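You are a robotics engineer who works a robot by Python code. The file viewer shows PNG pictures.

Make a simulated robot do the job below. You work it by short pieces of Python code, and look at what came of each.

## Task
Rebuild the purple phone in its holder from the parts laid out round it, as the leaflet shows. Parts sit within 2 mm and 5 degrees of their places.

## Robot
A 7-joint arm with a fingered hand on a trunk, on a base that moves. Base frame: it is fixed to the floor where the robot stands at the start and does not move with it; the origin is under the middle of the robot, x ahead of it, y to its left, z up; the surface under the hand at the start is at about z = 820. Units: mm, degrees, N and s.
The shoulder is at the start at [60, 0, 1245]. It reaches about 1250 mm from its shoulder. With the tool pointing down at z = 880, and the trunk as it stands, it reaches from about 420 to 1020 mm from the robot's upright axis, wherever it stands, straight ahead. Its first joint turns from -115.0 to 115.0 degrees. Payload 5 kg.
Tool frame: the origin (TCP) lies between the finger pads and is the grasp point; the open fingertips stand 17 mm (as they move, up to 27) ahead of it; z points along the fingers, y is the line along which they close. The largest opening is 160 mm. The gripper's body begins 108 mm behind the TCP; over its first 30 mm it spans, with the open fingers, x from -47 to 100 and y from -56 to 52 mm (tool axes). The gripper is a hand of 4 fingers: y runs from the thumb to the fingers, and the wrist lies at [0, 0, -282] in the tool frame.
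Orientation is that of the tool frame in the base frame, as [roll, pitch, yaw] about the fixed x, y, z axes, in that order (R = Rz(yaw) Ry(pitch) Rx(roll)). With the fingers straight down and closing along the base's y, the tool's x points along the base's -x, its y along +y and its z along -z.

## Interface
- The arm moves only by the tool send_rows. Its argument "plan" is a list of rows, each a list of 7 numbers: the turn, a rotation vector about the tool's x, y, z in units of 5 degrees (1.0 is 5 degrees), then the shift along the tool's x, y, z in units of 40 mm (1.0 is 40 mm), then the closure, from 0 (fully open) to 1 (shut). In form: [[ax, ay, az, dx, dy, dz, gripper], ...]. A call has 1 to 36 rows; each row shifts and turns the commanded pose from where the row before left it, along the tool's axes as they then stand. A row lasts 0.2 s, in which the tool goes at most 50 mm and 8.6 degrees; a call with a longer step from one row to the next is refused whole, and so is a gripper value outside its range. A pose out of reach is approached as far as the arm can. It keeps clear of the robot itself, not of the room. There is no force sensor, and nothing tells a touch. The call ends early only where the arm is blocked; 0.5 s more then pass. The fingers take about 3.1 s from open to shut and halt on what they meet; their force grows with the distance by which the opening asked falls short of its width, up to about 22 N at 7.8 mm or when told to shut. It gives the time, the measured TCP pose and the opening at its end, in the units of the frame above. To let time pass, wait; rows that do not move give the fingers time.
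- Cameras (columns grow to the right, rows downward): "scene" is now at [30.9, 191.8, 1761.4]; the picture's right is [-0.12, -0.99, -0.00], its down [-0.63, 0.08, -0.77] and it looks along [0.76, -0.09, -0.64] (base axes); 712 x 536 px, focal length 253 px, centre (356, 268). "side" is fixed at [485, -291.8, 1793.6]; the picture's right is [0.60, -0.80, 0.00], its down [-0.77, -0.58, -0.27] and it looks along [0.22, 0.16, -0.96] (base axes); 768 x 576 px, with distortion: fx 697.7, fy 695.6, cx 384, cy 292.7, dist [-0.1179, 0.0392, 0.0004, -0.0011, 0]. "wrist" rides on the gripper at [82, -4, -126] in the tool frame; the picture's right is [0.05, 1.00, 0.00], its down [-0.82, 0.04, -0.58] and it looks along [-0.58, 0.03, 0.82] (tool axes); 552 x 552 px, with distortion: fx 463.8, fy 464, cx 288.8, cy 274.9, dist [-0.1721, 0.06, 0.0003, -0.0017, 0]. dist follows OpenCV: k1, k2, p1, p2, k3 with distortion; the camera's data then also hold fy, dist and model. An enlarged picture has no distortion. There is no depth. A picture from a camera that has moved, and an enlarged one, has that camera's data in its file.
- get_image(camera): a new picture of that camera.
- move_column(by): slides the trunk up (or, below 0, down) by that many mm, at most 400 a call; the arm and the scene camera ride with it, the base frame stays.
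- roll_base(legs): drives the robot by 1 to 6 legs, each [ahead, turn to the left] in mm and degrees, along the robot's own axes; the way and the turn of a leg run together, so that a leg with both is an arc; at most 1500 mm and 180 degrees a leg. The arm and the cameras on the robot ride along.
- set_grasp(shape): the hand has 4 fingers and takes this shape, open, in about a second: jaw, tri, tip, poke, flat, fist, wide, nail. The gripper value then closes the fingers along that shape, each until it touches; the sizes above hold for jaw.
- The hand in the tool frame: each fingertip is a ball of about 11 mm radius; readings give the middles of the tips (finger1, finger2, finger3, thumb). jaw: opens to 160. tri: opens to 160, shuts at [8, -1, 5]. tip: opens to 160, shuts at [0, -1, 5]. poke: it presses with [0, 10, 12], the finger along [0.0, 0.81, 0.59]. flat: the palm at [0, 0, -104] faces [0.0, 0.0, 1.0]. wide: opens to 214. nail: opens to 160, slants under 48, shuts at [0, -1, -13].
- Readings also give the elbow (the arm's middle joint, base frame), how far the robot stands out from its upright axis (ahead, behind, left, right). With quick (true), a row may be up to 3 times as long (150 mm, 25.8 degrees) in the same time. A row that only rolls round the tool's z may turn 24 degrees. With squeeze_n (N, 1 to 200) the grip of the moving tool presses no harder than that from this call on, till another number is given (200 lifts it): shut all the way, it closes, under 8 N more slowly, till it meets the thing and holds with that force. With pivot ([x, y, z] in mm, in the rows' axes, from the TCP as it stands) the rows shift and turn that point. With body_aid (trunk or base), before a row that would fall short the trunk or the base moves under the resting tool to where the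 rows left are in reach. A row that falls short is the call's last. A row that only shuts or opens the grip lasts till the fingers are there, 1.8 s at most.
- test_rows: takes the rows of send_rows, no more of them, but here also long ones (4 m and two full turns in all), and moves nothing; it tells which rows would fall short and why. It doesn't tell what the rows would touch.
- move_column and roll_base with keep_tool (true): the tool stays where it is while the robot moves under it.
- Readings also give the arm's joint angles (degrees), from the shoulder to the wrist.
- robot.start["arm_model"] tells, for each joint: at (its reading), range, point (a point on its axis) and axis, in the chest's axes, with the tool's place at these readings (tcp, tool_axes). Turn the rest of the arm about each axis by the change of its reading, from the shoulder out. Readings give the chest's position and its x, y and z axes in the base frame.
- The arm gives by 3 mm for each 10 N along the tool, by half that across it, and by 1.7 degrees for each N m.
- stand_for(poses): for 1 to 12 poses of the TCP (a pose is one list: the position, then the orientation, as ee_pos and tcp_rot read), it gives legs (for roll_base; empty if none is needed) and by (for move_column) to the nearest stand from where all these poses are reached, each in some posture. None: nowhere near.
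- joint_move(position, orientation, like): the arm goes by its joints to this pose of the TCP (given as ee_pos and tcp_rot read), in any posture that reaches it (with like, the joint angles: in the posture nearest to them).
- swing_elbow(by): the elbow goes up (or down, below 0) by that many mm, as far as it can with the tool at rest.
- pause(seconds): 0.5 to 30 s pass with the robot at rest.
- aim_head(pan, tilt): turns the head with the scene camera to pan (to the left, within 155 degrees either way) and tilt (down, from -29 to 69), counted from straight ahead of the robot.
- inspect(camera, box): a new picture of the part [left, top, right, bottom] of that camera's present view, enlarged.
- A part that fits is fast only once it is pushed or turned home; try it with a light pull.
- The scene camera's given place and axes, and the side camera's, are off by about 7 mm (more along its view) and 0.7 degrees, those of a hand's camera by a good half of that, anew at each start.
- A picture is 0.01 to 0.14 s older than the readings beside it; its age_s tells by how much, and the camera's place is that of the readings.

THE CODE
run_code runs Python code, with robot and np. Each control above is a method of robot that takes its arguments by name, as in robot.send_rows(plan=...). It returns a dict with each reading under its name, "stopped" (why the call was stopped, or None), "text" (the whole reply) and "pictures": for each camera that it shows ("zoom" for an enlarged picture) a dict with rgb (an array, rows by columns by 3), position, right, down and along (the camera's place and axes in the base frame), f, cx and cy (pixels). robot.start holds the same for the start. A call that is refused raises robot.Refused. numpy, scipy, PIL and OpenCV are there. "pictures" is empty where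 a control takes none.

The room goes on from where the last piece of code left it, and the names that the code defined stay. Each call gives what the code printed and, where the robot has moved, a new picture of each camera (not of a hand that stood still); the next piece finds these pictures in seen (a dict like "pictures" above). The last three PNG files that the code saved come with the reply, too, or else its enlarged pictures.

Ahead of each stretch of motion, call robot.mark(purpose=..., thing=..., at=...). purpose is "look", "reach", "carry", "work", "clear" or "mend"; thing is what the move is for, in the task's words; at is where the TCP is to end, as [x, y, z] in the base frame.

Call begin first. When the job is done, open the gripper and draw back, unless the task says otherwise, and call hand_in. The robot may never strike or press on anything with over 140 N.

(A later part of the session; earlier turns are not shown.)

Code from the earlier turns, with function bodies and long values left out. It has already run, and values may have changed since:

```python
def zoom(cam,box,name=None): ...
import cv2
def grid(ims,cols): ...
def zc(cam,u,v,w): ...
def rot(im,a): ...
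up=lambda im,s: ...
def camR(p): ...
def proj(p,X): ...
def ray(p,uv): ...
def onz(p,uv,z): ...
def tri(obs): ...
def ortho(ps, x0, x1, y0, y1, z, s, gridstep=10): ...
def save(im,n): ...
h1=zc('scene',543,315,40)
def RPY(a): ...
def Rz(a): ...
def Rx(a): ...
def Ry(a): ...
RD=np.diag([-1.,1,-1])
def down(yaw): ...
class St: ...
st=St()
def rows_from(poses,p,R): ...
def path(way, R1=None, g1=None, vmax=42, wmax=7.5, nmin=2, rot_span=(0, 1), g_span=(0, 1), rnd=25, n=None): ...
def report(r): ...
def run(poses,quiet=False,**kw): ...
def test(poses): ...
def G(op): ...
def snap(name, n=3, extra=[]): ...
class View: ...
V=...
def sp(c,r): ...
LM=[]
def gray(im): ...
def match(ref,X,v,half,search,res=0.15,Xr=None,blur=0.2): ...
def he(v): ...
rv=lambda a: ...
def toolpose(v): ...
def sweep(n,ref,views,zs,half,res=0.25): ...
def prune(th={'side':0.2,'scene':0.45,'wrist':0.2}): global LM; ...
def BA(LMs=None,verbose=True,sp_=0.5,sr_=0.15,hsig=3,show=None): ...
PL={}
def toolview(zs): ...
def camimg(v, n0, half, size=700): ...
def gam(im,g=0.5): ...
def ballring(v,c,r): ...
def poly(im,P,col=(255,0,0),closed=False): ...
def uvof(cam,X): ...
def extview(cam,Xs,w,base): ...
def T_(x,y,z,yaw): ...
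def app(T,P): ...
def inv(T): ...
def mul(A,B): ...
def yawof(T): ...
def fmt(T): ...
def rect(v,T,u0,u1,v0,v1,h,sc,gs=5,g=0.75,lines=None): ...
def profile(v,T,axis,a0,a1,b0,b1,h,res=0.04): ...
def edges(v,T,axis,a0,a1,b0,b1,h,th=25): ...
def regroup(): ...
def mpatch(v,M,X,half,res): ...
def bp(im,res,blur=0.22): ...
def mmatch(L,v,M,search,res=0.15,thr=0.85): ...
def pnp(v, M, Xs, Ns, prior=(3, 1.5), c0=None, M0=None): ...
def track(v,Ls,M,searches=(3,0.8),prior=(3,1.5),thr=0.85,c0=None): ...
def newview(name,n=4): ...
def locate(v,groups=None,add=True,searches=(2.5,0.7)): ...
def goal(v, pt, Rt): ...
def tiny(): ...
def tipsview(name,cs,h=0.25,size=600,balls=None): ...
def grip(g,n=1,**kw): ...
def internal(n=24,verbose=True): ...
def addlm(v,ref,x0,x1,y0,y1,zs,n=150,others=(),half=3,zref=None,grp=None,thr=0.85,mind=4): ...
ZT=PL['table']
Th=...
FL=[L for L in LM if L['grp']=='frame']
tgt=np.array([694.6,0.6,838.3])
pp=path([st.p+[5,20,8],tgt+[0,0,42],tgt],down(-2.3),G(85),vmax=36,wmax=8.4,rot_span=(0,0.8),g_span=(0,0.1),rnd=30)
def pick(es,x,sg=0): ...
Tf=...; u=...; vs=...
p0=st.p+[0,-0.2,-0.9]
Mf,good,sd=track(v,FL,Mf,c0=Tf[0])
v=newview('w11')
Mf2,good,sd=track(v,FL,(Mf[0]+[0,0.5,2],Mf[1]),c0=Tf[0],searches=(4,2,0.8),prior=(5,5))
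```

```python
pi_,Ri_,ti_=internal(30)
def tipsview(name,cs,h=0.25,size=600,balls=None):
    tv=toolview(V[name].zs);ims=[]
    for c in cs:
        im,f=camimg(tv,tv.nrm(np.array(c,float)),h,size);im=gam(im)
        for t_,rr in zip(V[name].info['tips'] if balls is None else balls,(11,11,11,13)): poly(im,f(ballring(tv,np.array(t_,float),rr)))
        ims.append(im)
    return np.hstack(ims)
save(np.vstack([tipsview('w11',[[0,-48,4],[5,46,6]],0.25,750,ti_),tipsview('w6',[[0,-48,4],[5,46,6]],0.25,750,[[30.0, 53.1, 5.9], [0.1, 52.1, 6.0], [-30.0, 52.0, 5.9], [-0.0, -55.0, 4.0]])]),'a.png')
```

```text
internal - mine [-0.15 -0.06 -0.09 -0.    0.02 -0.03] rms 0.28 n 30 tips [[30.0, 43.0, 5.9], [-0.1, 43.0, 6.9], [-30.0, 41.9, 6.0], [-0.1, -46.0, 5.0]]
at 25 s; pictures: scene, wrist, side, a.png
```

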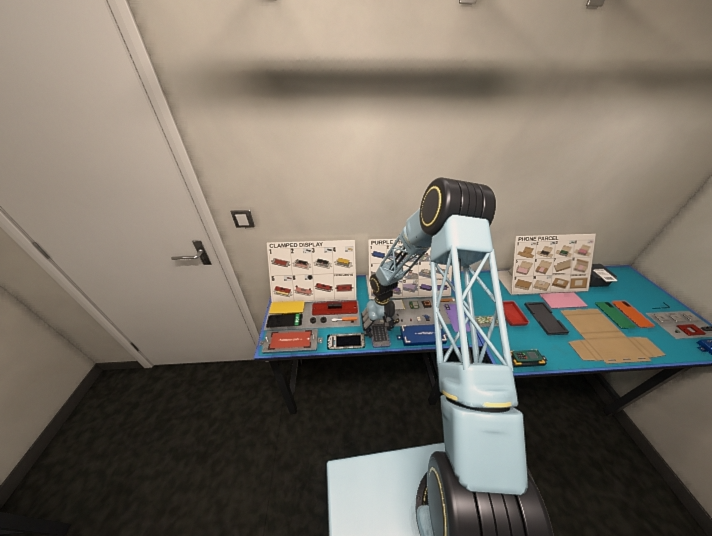

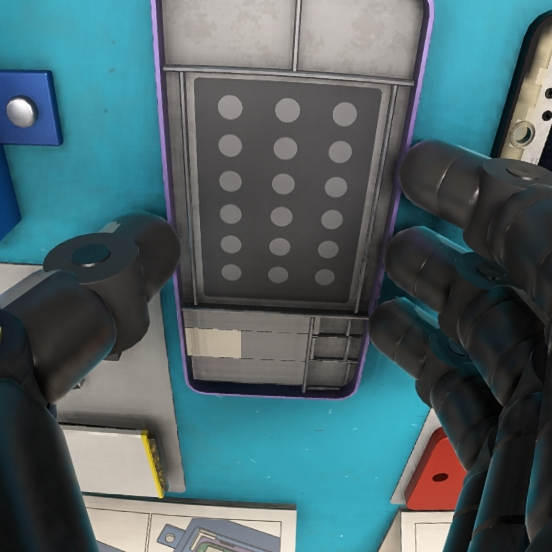

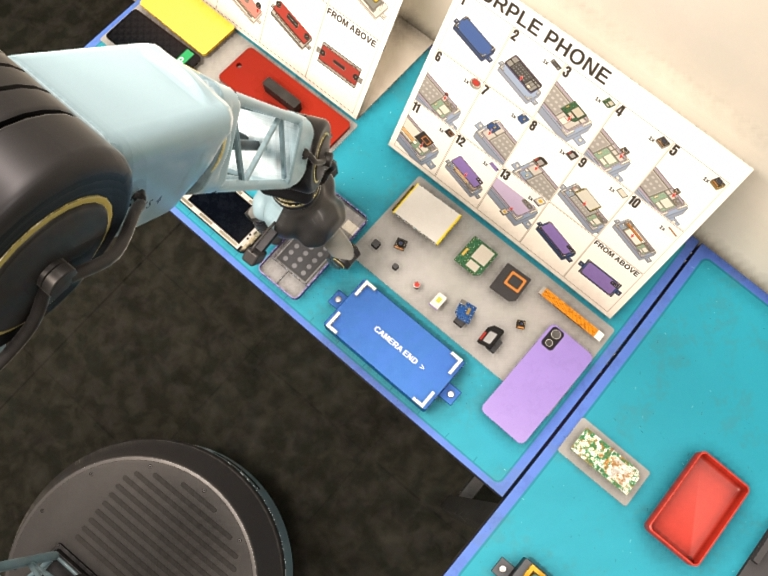

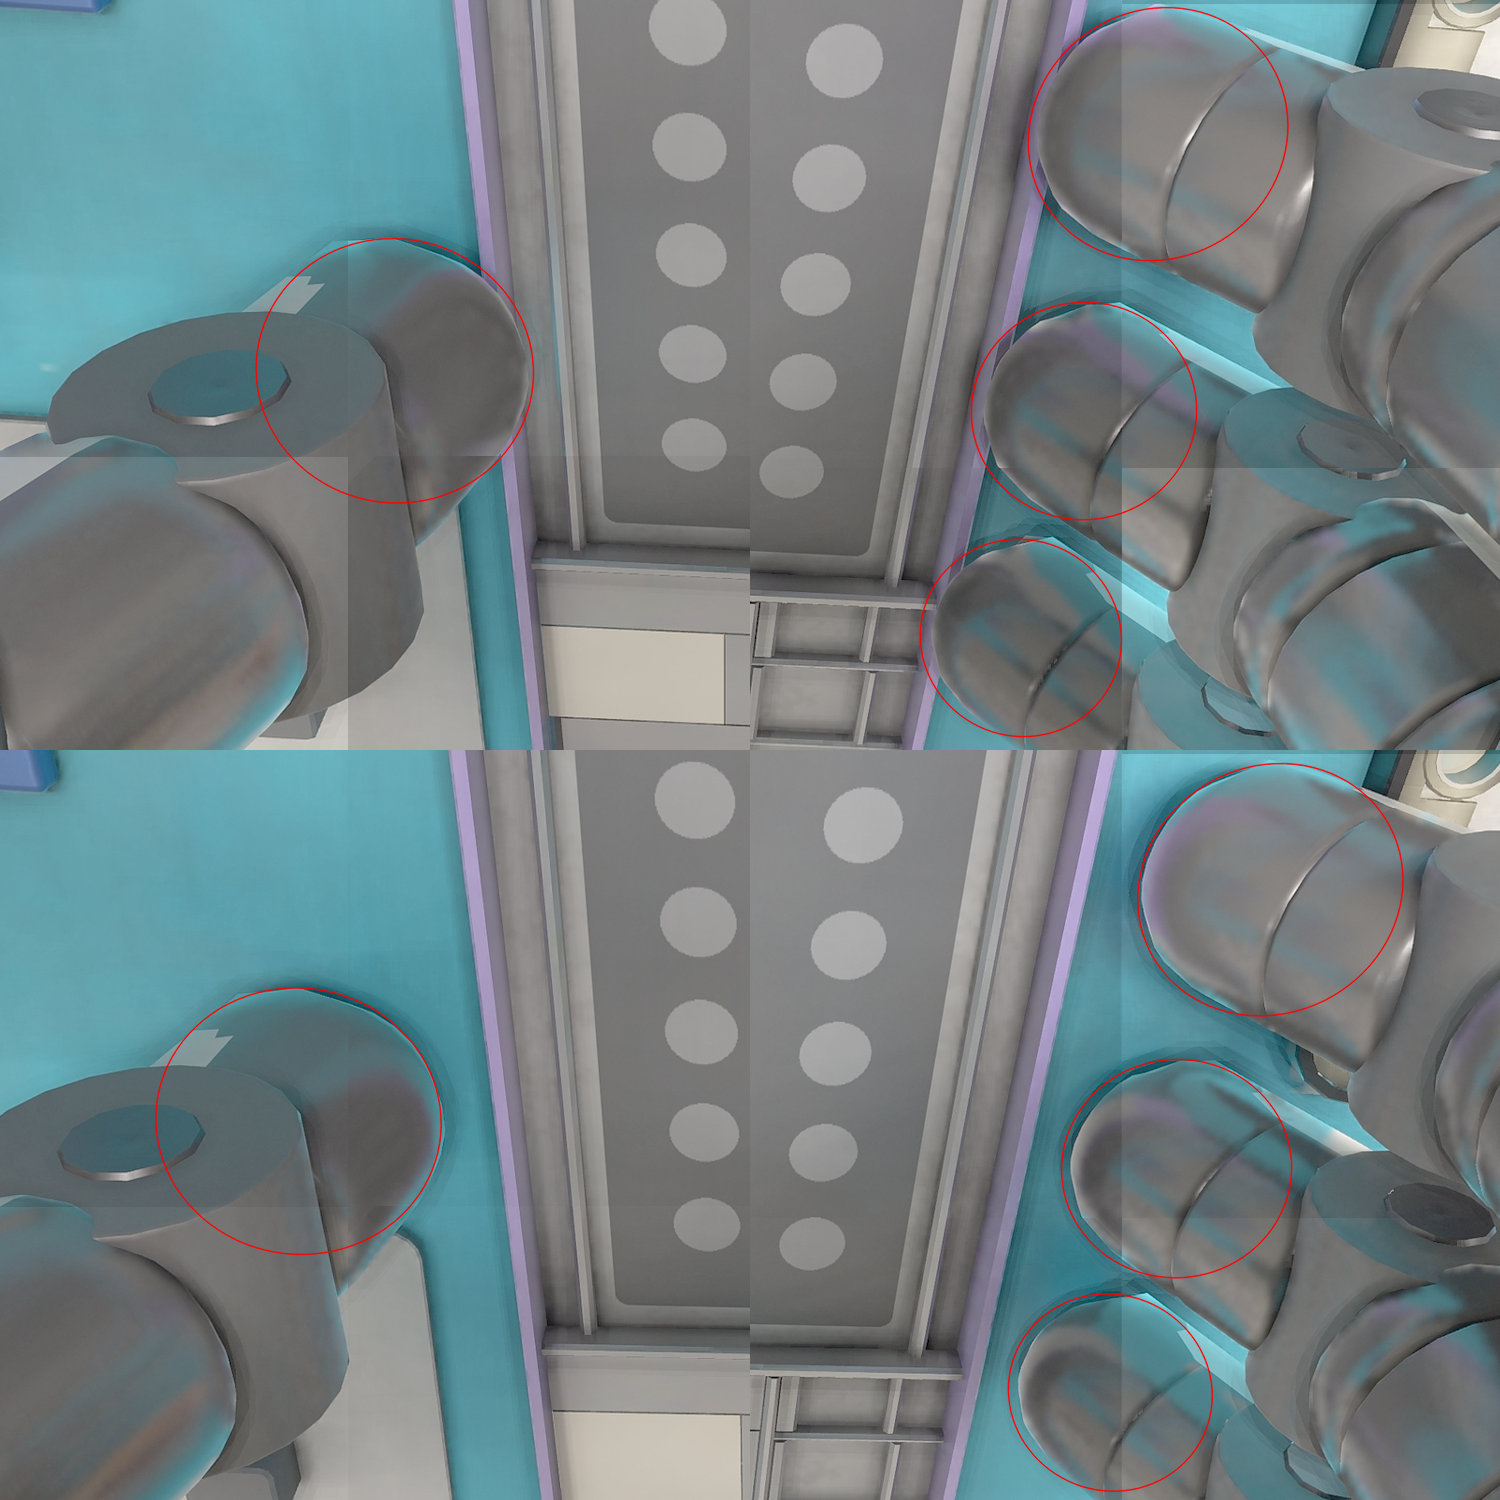

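```python
robot.mark(purpose='mend',thing='phone frame',at=[670,0,870])
p0=st.p.copy()
r=run([(p0+[0,0,1],st.R,G(84))]+[(q,Q,G(84)) for q,Q,_ in path([p0+[0,0,15],[675,0,872]],n=4)],quiet=True)
r=robot.set_grasp(shape='nail');st.g=0.;st.last=r;report(r)
r=grip(G(38),2,squeeze_n=8)
v=newview('n1');g=locate(v)
Mf,good,sd=track(v,FL,Mf2,c0=Tf[0]);print('frame',fmt(mul(Mf,Tf)))
pt,Rt=toolpose(v)
e_n1=extview('scene',[pt+[0,0,10]],60,'sc0')
im,f=camimg(e_n1,e_n1.nrm(pt+[0,0,15]),0.055,700)
def tipsview(name,cs,h=0.25,size=600,balls=None,g=0.5):
    tv=toolview(V[name].zs);ims=[]
    for c in cs:
        im,f=camimg(tv,tv.nrm(np.array(c,float)),h,size);im=gam(im,g)
        if balls is not False:
            for t_,rr in zip(V[name].info['tips'] if balls is None else balls,(11,11,11,13)): poly(im,f(ballring(tv,np.array(t_,float),rr)))
        ims.append(im)
    return np.hstack(ims)
save(tipsview('n1',[[0,0,-10]],0.42,1200),'a.png');save(gam(im,0.55),'b.png')
```

```text
t 28.5 stop None pos [674.4   1.  873.1] d [-0.6  1.   1.1] drot [-0.1 -0.1 -0.1] open 159.7 
 tips [[29.5, 117.3, -9.7], [0.0, 90.0, 7.5], [-29.7, 117.6, -9.6], [0.2, -88.7, 6.1]] J [11.6, 47.3, 14.6, 110.2, -25.7, 25.4, -65.7]
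t 32.0 stop None pos [674.4   1.  873.1] d [-0.6  1.   1.1] drot [-0.2  -0.09 -0.1 ] open 38.3 
 tips [[30.4, 125.7, -14.6], [0.4, 29.1, -12.3], [-29.8, 122.7, -13.0], [-0.2, -31.7, -14.3]] J [11.6, 47.3, 14.6, 110.2, -25.7, 25.4, -65.7]
  n=72 good=59 med=0.055 sd [0.01 0.02 0.02 0.01 0.01 0.01]
  n1 tool [674.96   0.03 872.18] | -meas [ 0.56 -0.97 -0.92] [ 0.11 -0.01 -0.05] | -cmd [-0.04  0.03  0.18] [-0.1  -0.1  -0.15]
  n=57 good=52 med=0.024 sd [0.03 0.01 0.05 0.06 0.04 0.01]
frame [694.7   -1.59 820.44] rpy [ 0.07 -0.04 -2.92]
at 32 s; pictures: scene, wrist, side, a.png, b.png
```

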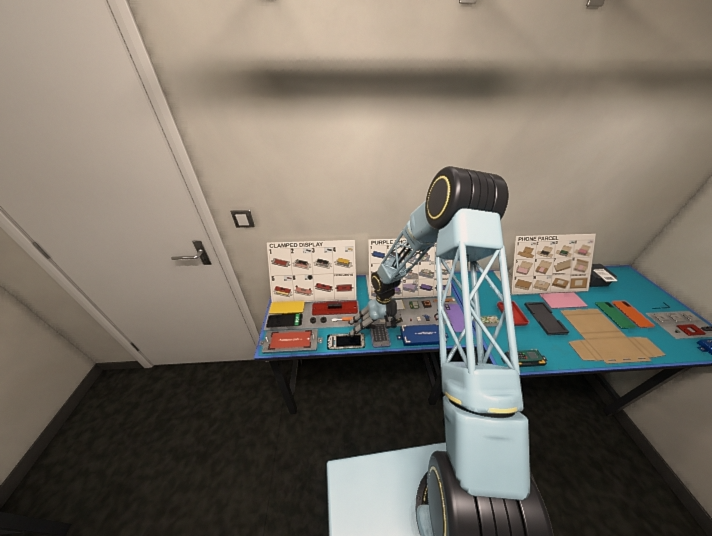

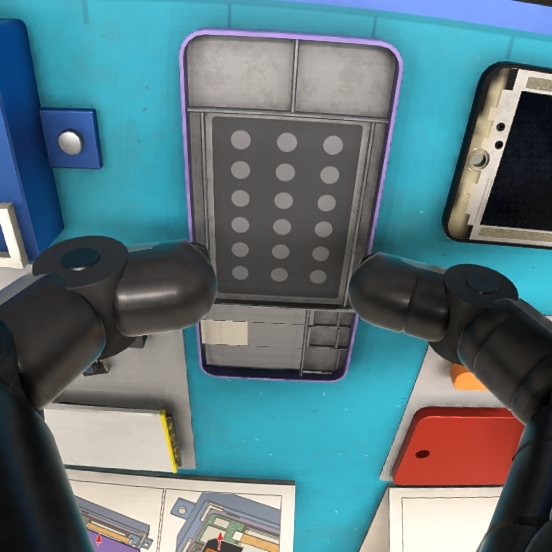

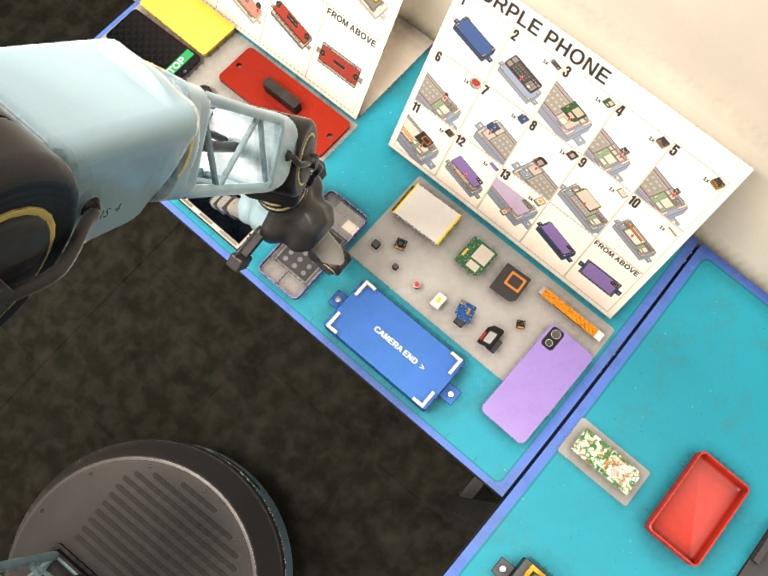

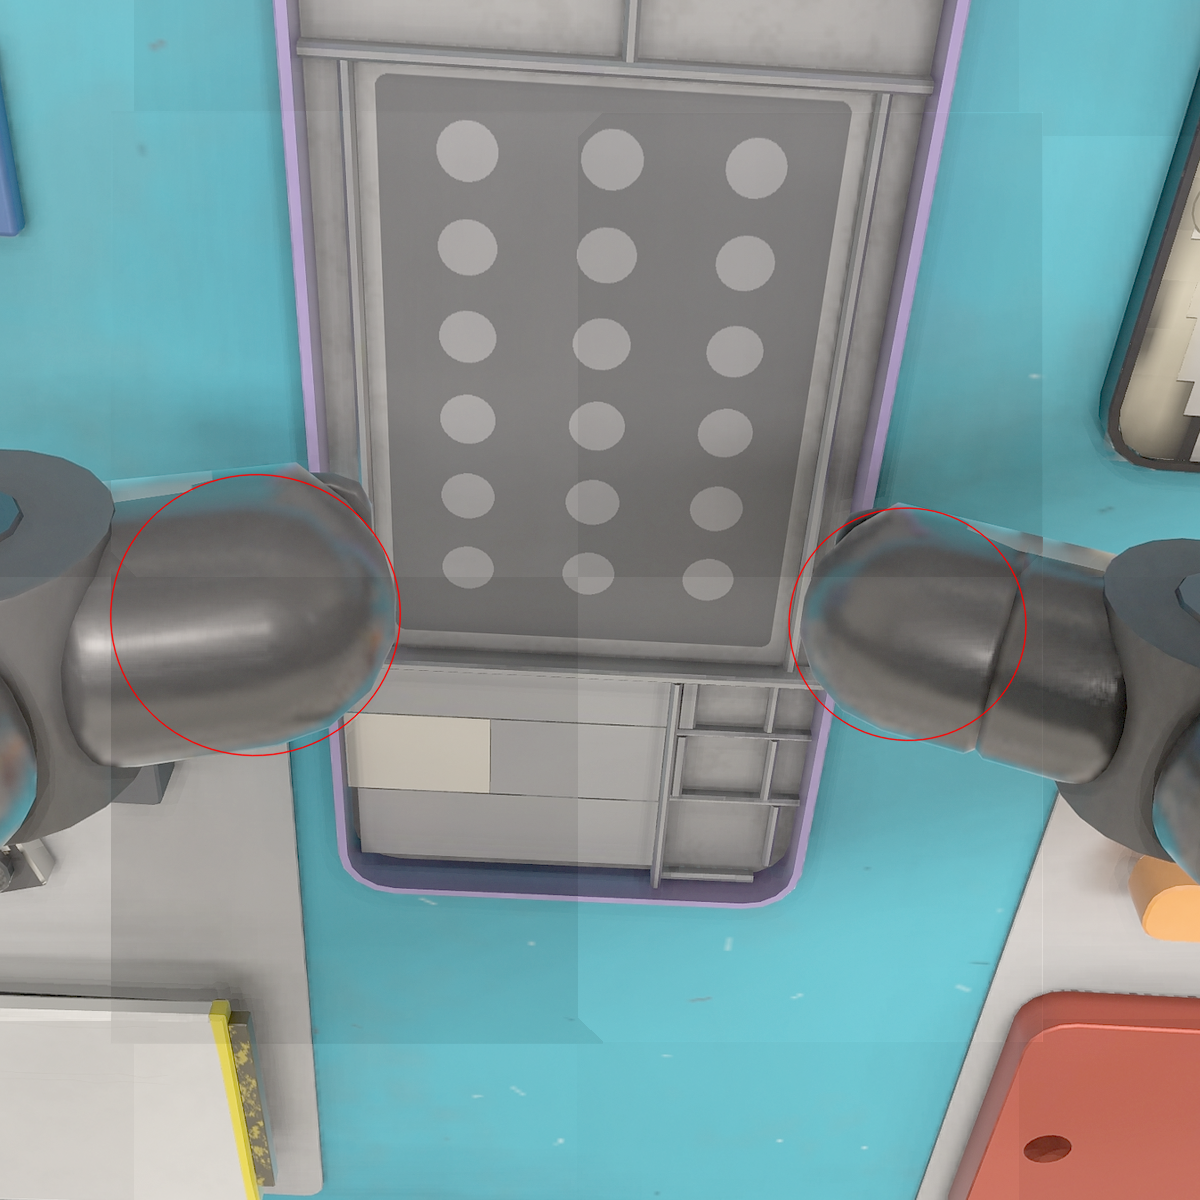

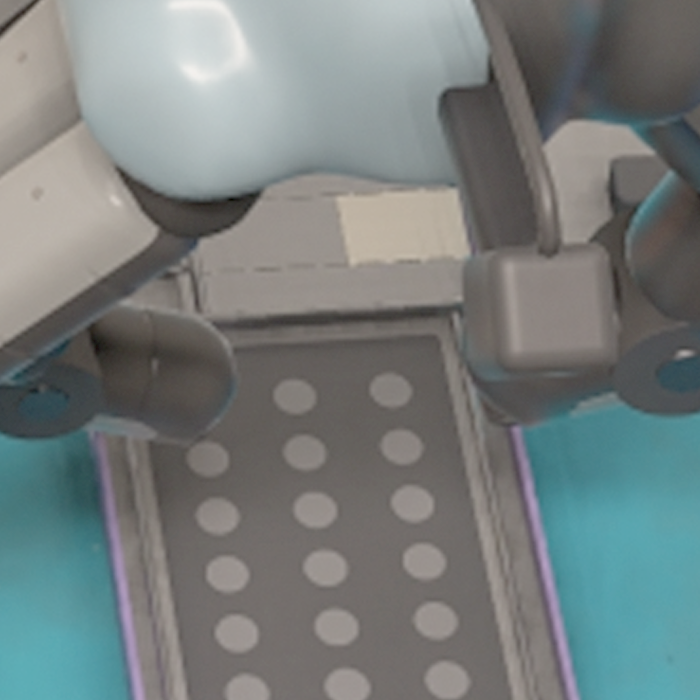

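```python
def addzoom(v,Xs,w=92):
    full=v.info['full']
    for X in Xs:
        n=v.nrm(X);k1,k2=full['dist'][:2];r2=n@n;s=1+k1*r2+k2*r2*r2
        v.zs.append(zc('wrist',full['cx']+full['f']*n[0]*s,full['cy']+full['fy']*n[1]*s,w))
v=V['n1'];Tt=toolpose(v)
addzoom(v,[app(Tt,[2,-26,-3]),app(Tt,[2,26,-3])])
def toolgrid(name,c,h,size=750,z=-1.5,g=0.5,step=2):
    tv=toolview(V[name].zs);im,f=camimg(tv,tv.nrm(np.array(c,float)),h,size);im=gam(im,g)
    for x in range(-20,21,step):
        for y in range(-60,61,step):
            q=f(np.array([x,y,z],float))
            if 0<q[0]<size and 0<q[1]<size:
                big=(x%10==0 and y%10==0);cv2.circle(im,(int(q[0]+.5),int(q[1]+.5)),2 if big else 1,(255,0,0) if (x==0 or big) else (255,255,0),-1)
                if big: cv2.putText(im,'%d,%d'%(x,y),(int(q[0])+3,int(q[1])-3),0,0.4,(255,0,0),1)
    return im
save(np.hstack([toolgrid('n1',[0,-27,-4],0.1),toolgrid('n1',[0,27,-4],0.1)]),'a.png')
save(up(h1['rgb'],2),'b.png')
```

```text
at 32 s; pictures: a.png, b.png
```

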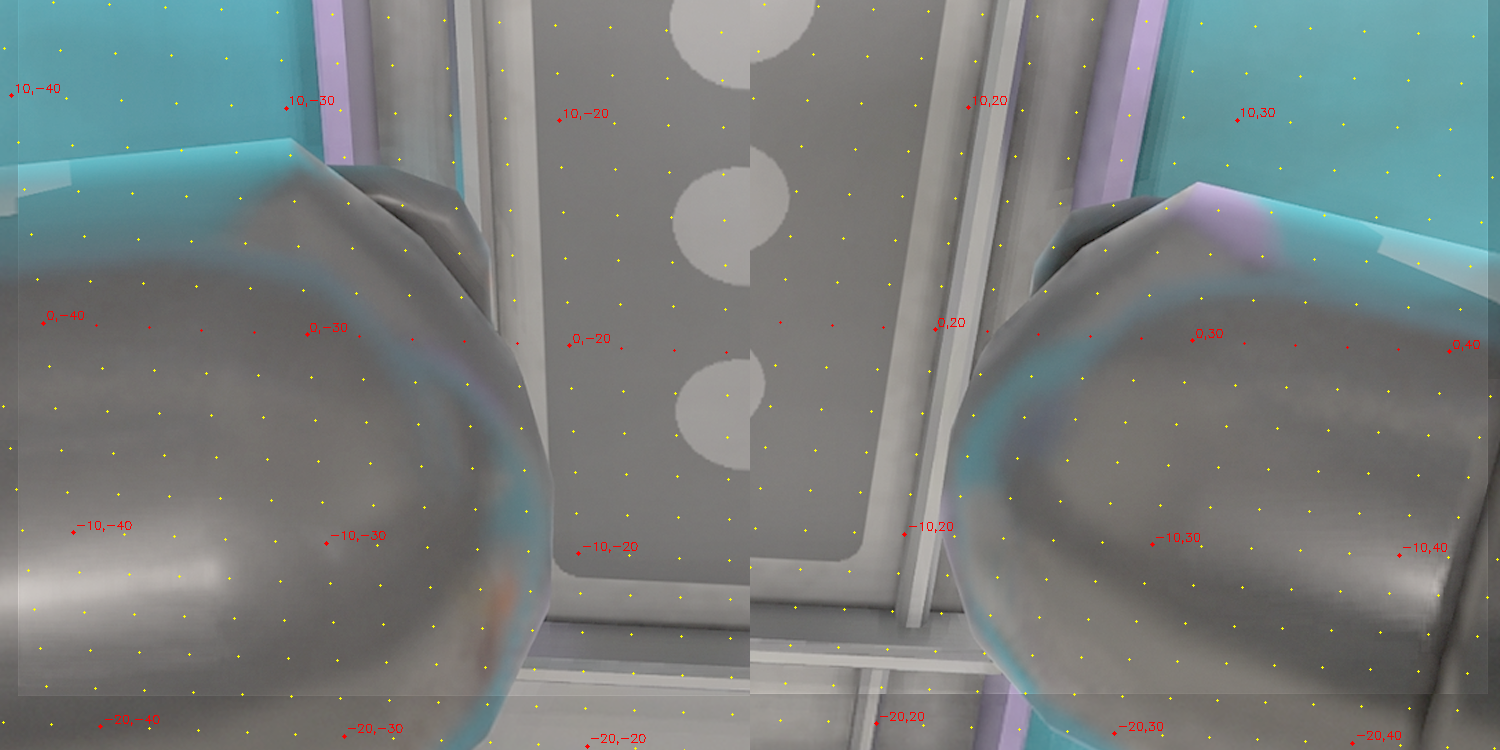

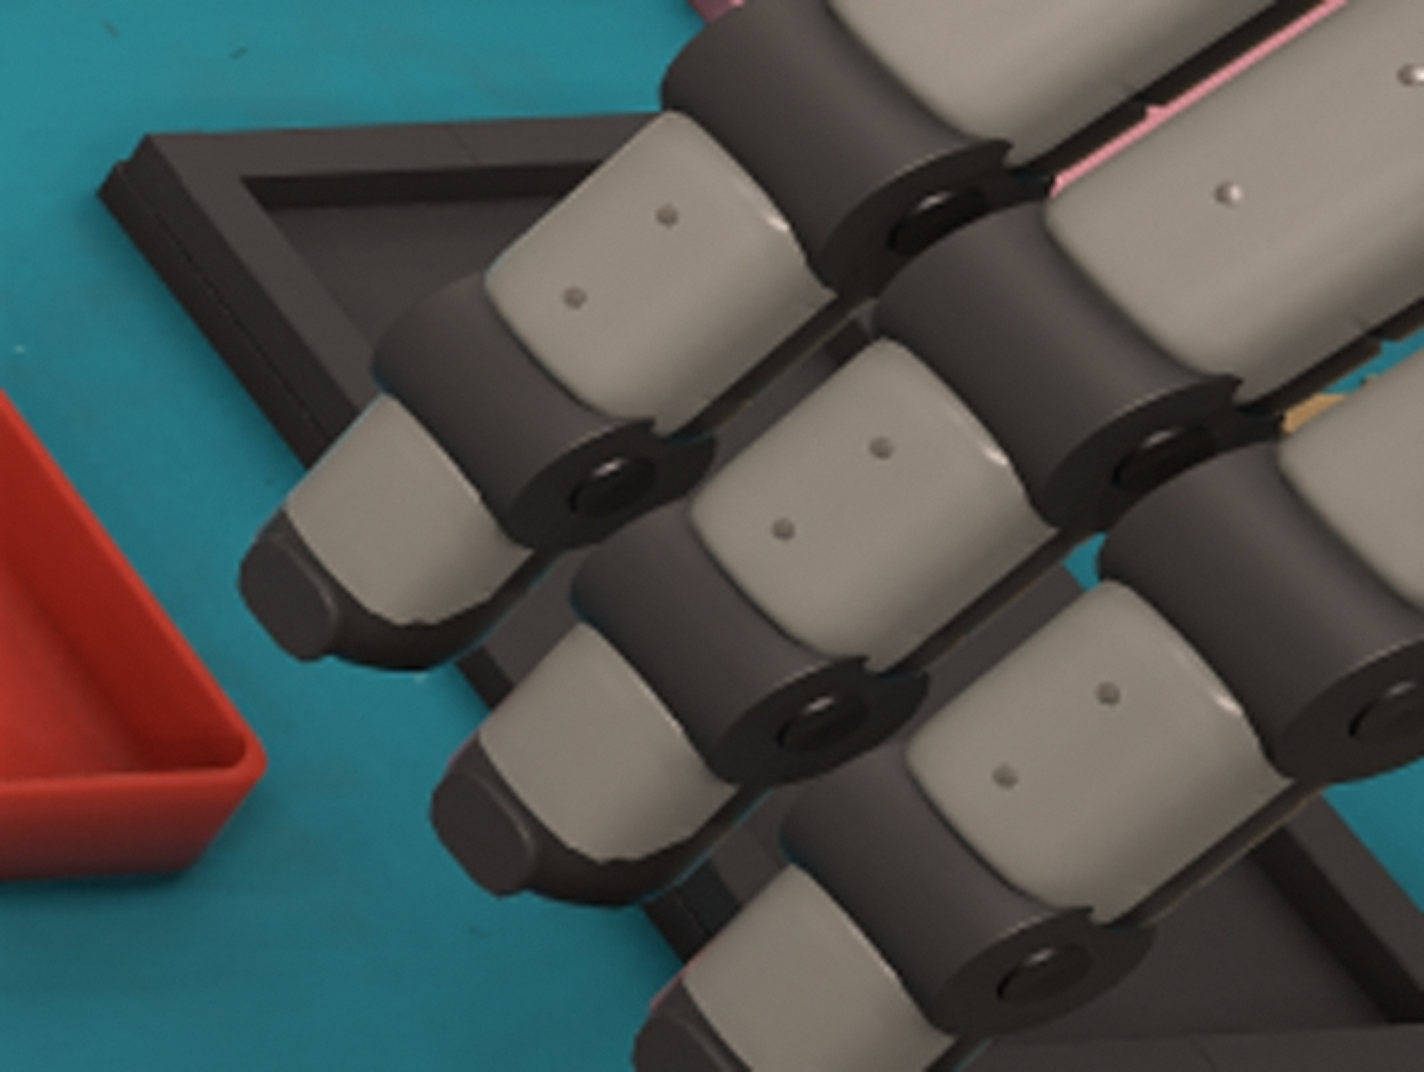

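```python
r=grip(G(72),1)
v=newview('n2');g=locate(v);Tt=toolpose(v)
tp=np.array(r['fingertips']);addzoom(v,[app(Tt,tp[3]+[2,6,10]),app(Tt,tp[1]+[2,-6,10])])
zz=float(tp[1][2]+11.6)
save(np.vstack([np.hstack([toolgrid('n2',tp[3]+[0,3,8],0.12,z=zz),toolgrid('n2',tp[1]+[0,-3,8],0.12,z=zz)]),tipsview('n2',[tp[3]+[0,-15,0],tp[1]+[0,15,0]],0.3,750)]),'a.png')
```

```text
t 33.5 stop None pos [674.4   1.  873.1] d [-0.6  1.   1.1] drot [-0.2  -0.09 -0.1 ] open 71.5 
 tips [[30.4, 125.7, -14.6], [-0.1, 47.3, 5.8], [-29.8, 122.7, -13.0], [-0.5, -48.3, 4.3]] J [11.6, 47.3, 14.6, 110.2, -25.7, 25.4, -65.7]
  n=72 good=56 med=0.063 sd [0.01 0.02 0.02 0.01 0.01 0.01]
  n2 tool [674.97   0.03 872.18] | -meas [ 0.57 -0.97 -0.92] [ 0.1  -0.01 -0.04] | -cmd [-0.03  0.03  0.18] [-0.11 -0.1  -0.15]
at 34 s; pictures: scene, wrist, side, a.png
```

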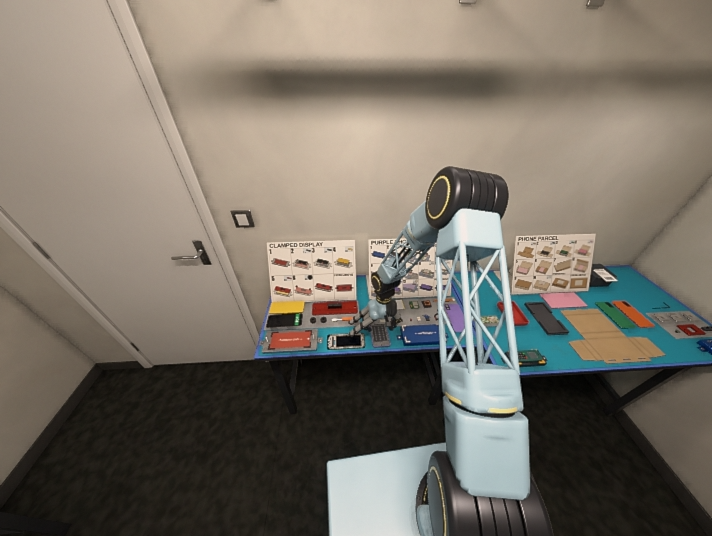

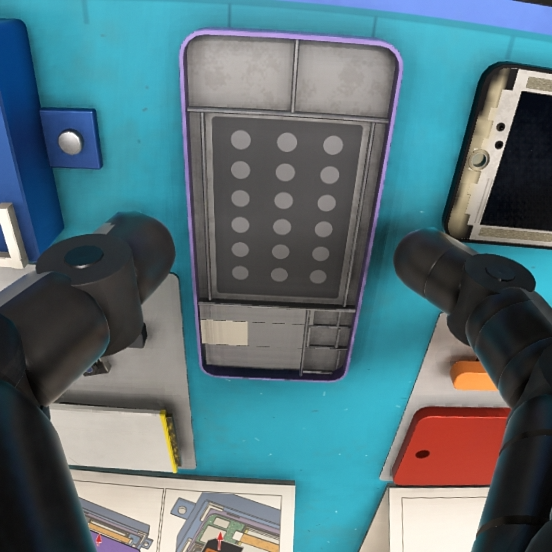

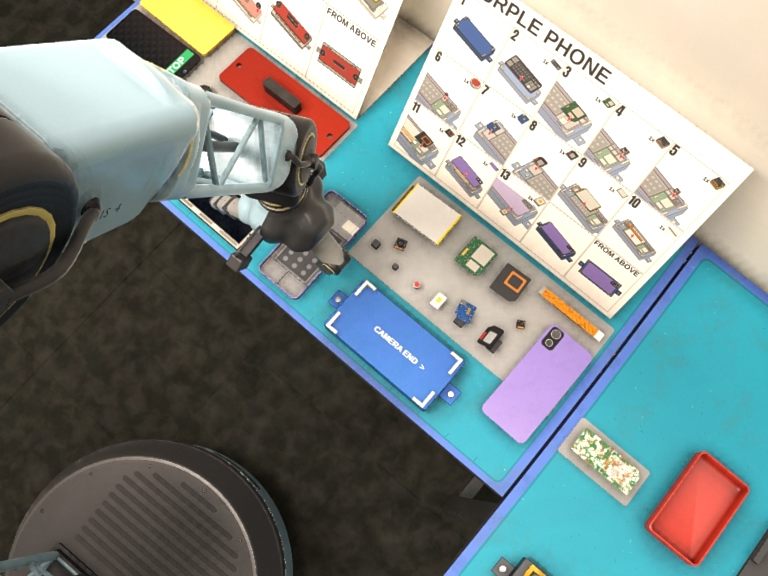

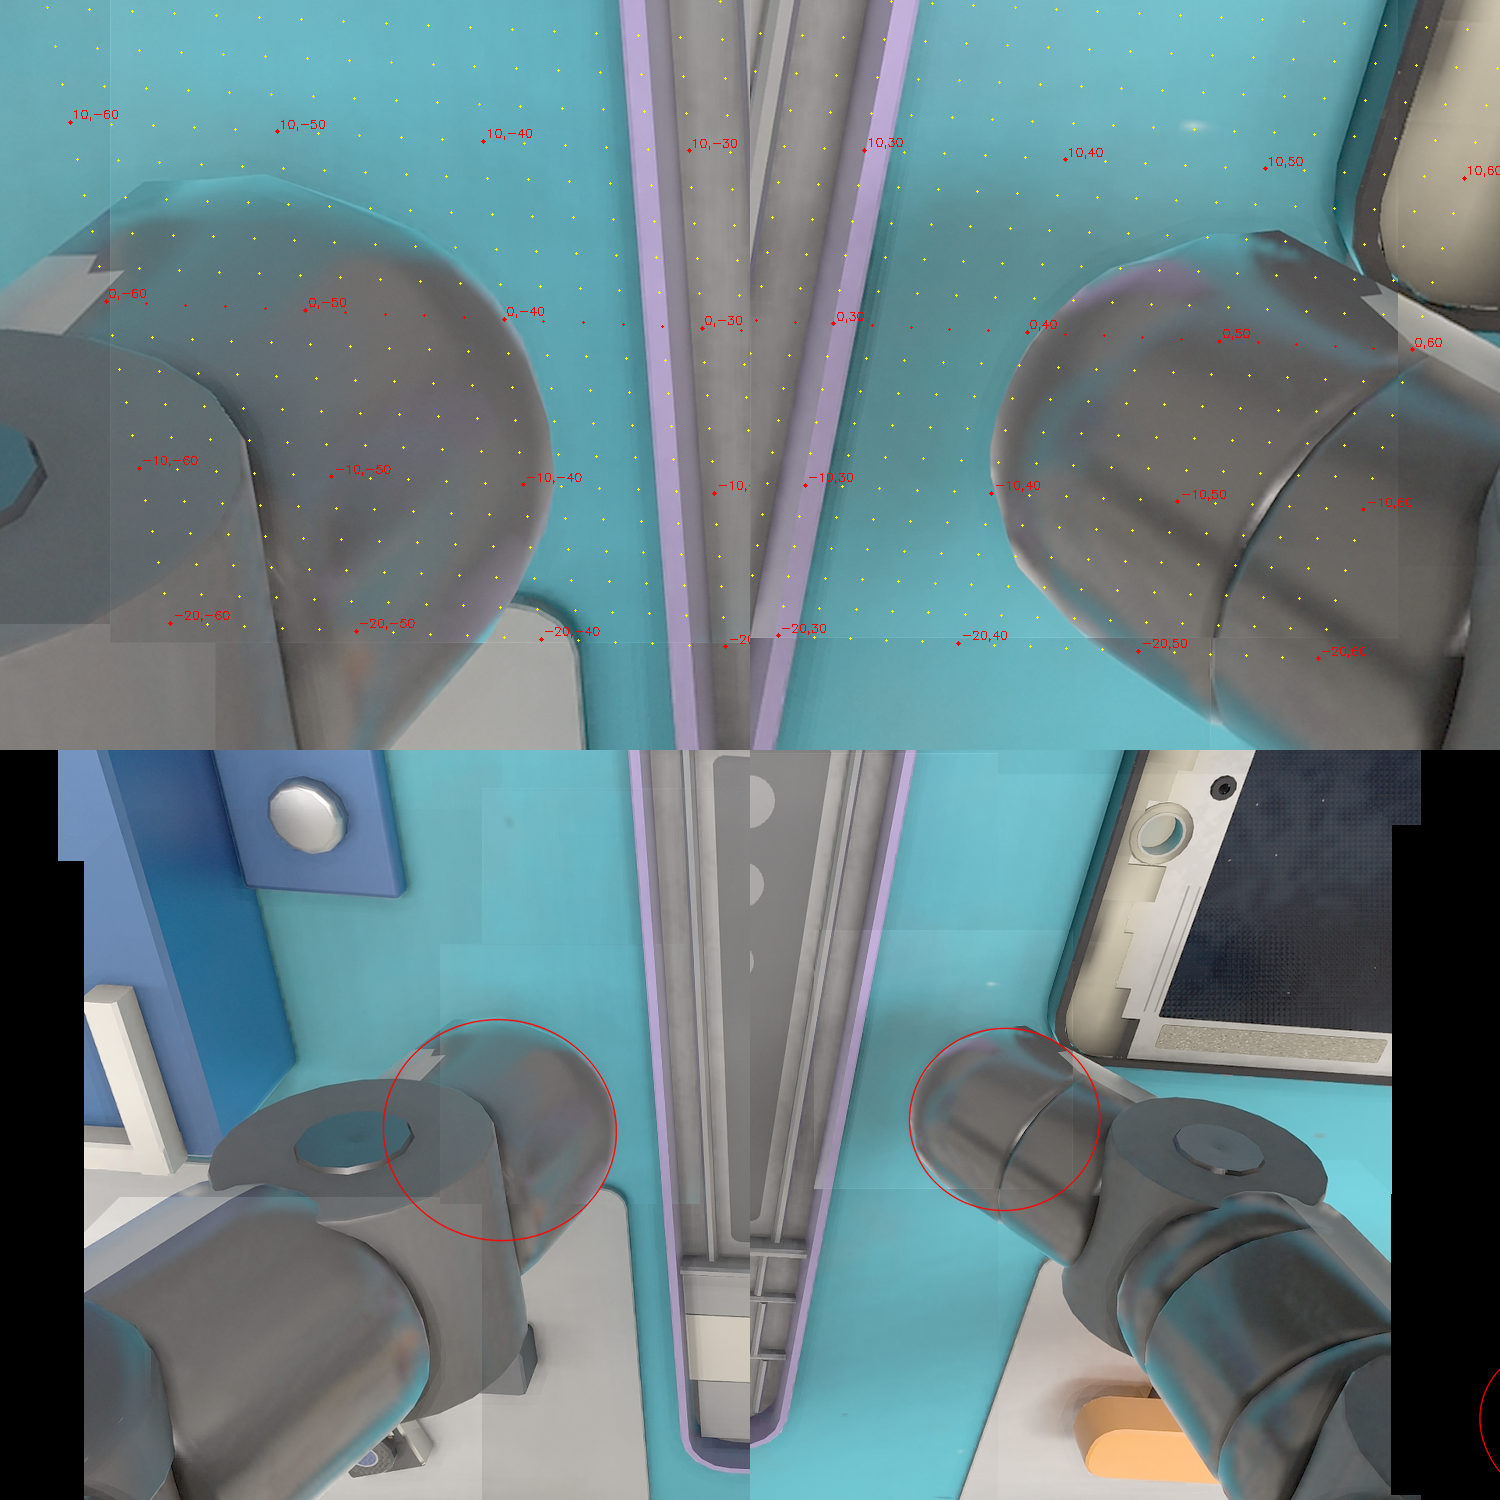

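```python
r=grip(G(58),1)
v=newview('n3');g=locate(v);Tt=toolpose(v)
tp=np.array(r['fingertips']);addzoom(v,[app(Tt,tp[3]+[2,6,10]),app(Tt,tp[1]+[2,-6,10])])
zz=float(tp[1][2]+12)
save(np.vstack([np.hstack([toolgrid('n3',tp[3]+[0,3,8],0.12,z=zz),toolgrid('n3',tp[1]+[0,-3,8],0.12,z=zz)]),tipsview('n3',[tp[3]+[0,-15,0],tp[1]+[0,15,0]],0.3,750)]),'a.png')
```

```text
t 34.8 stop None pos [674.4   1.  873.1] d [-0.6  1.   1.1] drot [-0.2  -0.09 -0.1 ] open 60.4 
 tips [[29.3, 118.9, -9.3], [-0.5, 35.6, -3.1], [-30.0, 120.3, -11.6], [0.1, -40.6, -4.2]] J [11.6, 47.3, 14.6, 110.2, -25.7, 25.4, -65.7]
  n=69 good=55 med=0.061 sd [0.01 0.02 0.02 0.01 0.01 0.01]
  n3 tool [674.97   0.02 872.17] | -meas [ 0.57 -0.98 -0.93] [ 0.11 -0.01 -0.05] | -cmd [-0.03  0.02  0.17] [-0.1  -0.1  -0.15]
at 35 s; pictures: scene, wrist, side, a.png
```

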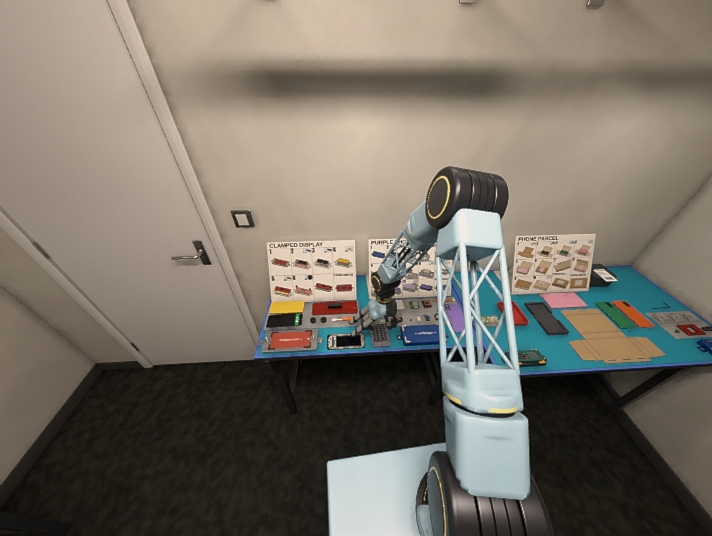

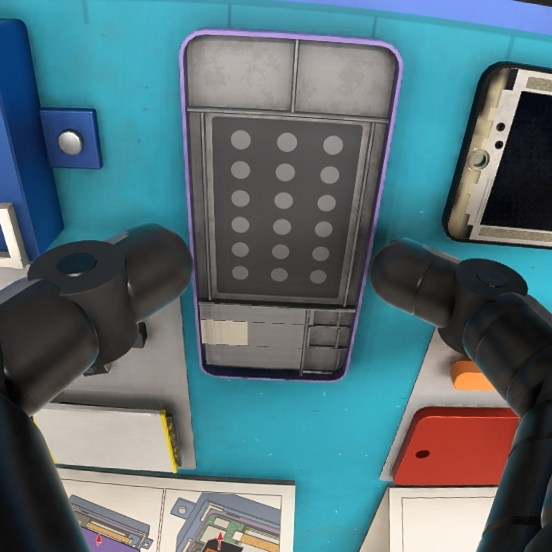

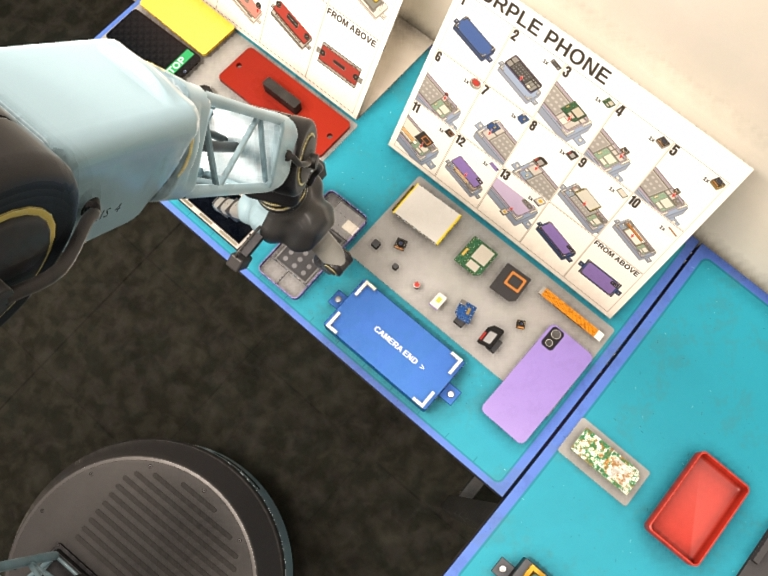

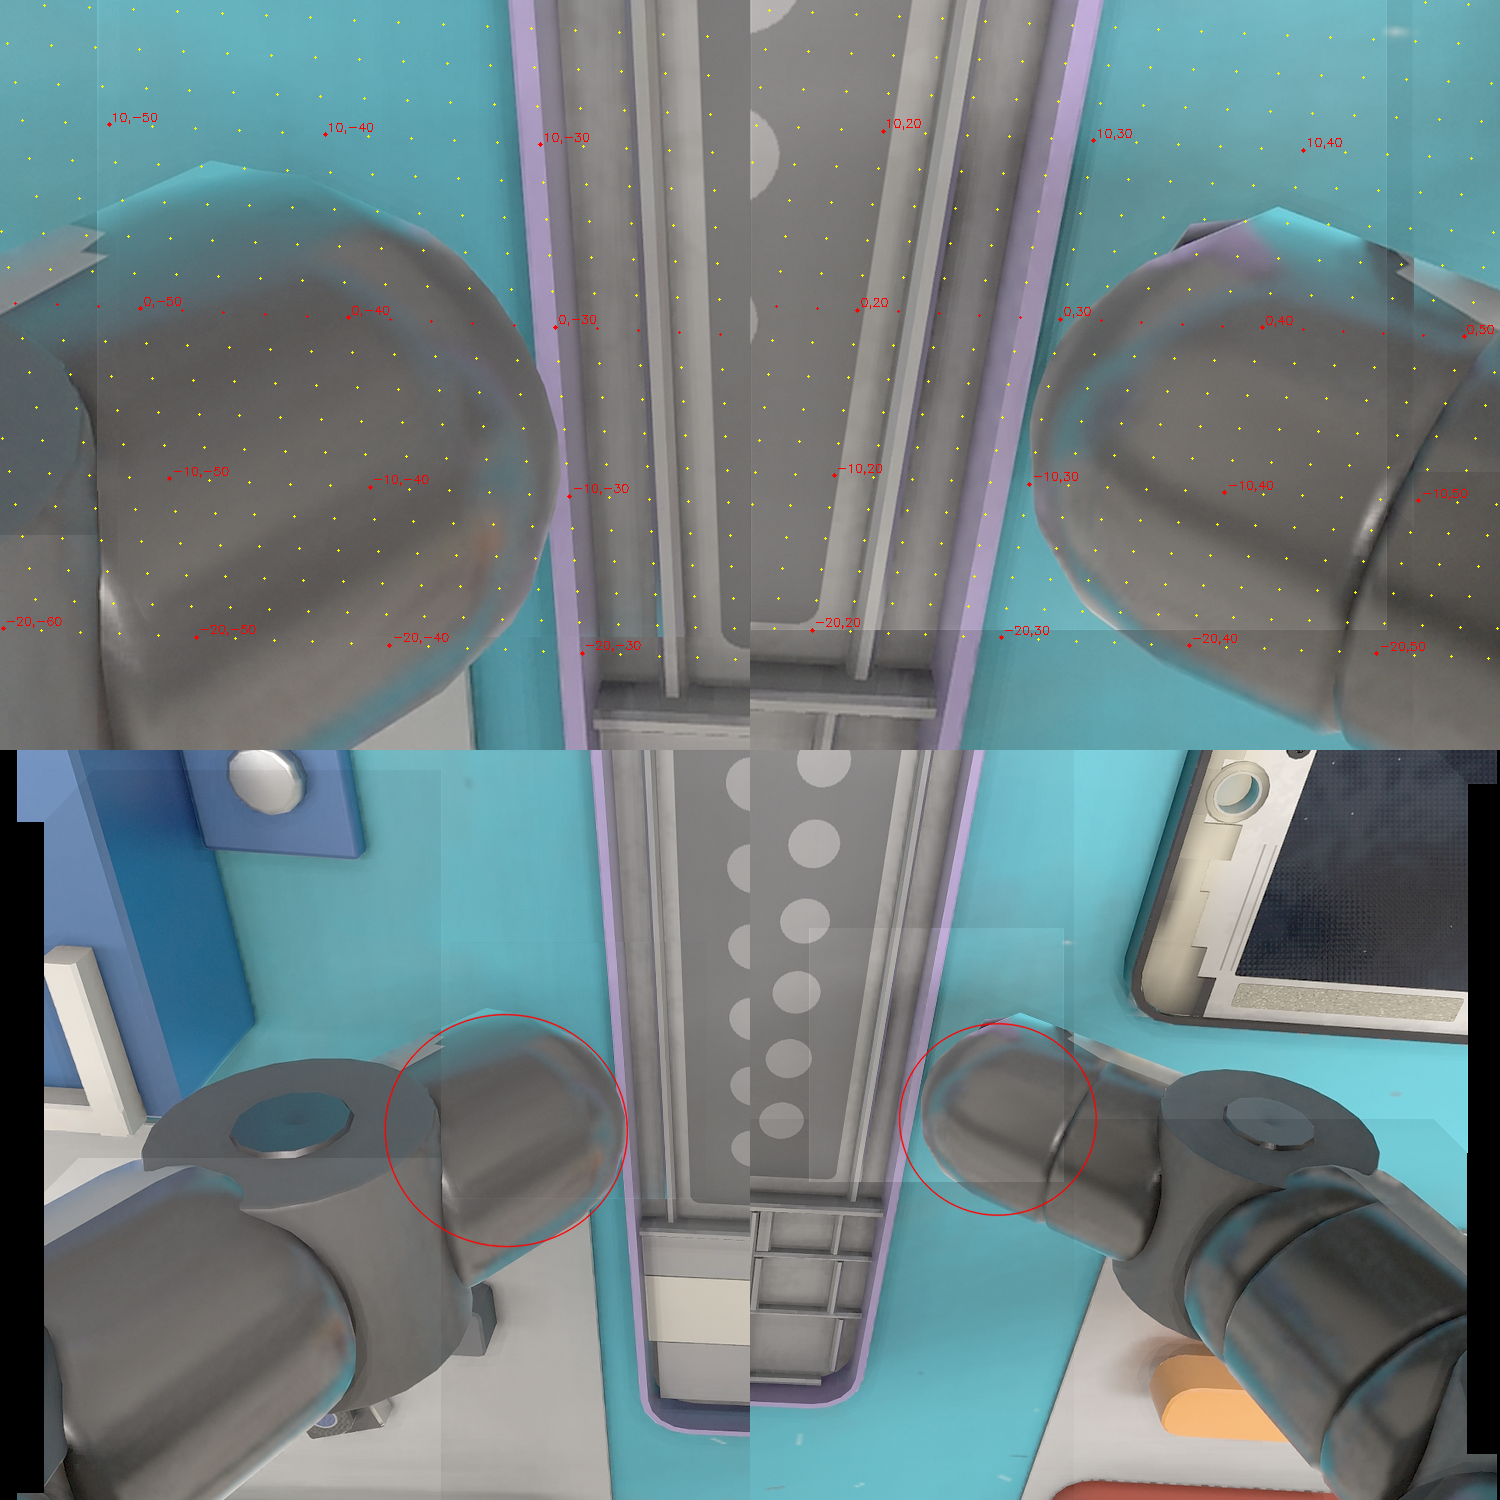

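```python
Tf1=mul(Mf,Tf)
c=app(Tf1,[2,1.5,0]);c[2]=844.5
pc,Rc=goal(V['n3'],c,down(yawof(Tf1)))
robot.mark(purpose='reach',thing='phone frame',at=[float(c[0]),float(c[1]),840])
r=run(path([pc+[0,0,10],pc],Rc,G(62),vmax=12,g_span=(0,0.1)))
v=newview('n4');g=locate(v);Tt=toolpose(v)
Mf,good,sd=track(v,FL,Mf,c0=Tf[0]);print('in hand',fmt(mul(inv(Tt),mul(Mf,Tf))))
tp=np.array(r['fingertips']);addzoom(v,[app(Tt,tp[3]+[2,6,10]),app(Tt,tp[1]+[2,-6,10])])
zz=float(tp[1][2]+12)
save(np.vstack([np.hstack([toolgrid('n4',tp[3]+[0,3,8],0.12,z=zz),toolgrid('n4',tp[1]+[0,-3,8],0.12,z=zz)]),tipsview('n4',[tp[3]+[0,-15,0],tp[1]+[0,15,0]],0.3,750)]),'a.png')
```

```text
t 36.3 stop None pos [698.   -0.1 843.7] d [ 1.19  0.11 -0.63] drot [-0.3  -0.19 -0.13] open 61.5 
 tips [[30.3, 125.1, -15.0], [0.2, 40.8, -0.6], [-30.4, 124.3, -15.6], [-0.2, -43.1, -3.0]] J [10.5, 51.4, 13.5, 105.9, -25.0, 25.7, -66.2]
  n=56 good=46 med=0.030 sd [0.01 0.02 0.02 0.01 0.01 0.01]
  n4 tool [697.29   0.   844.  ] | -meas [-0.71  0.1   0.3 ] [ 0.12  0.18 -0.05] | -cmd [ 0.48  0.22 -0.33] [-0.18 -0.01 -0.17]
  n=55 good=52 med=0.015 sd [0.02 0.01 0.04 0.06 0.04 0.01]
in hand [ 2.44 -1.7  23.64] rpy [-179.85    0.11  179.99]
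at 36 s; pictures: scene, wrist, side, a.png
```

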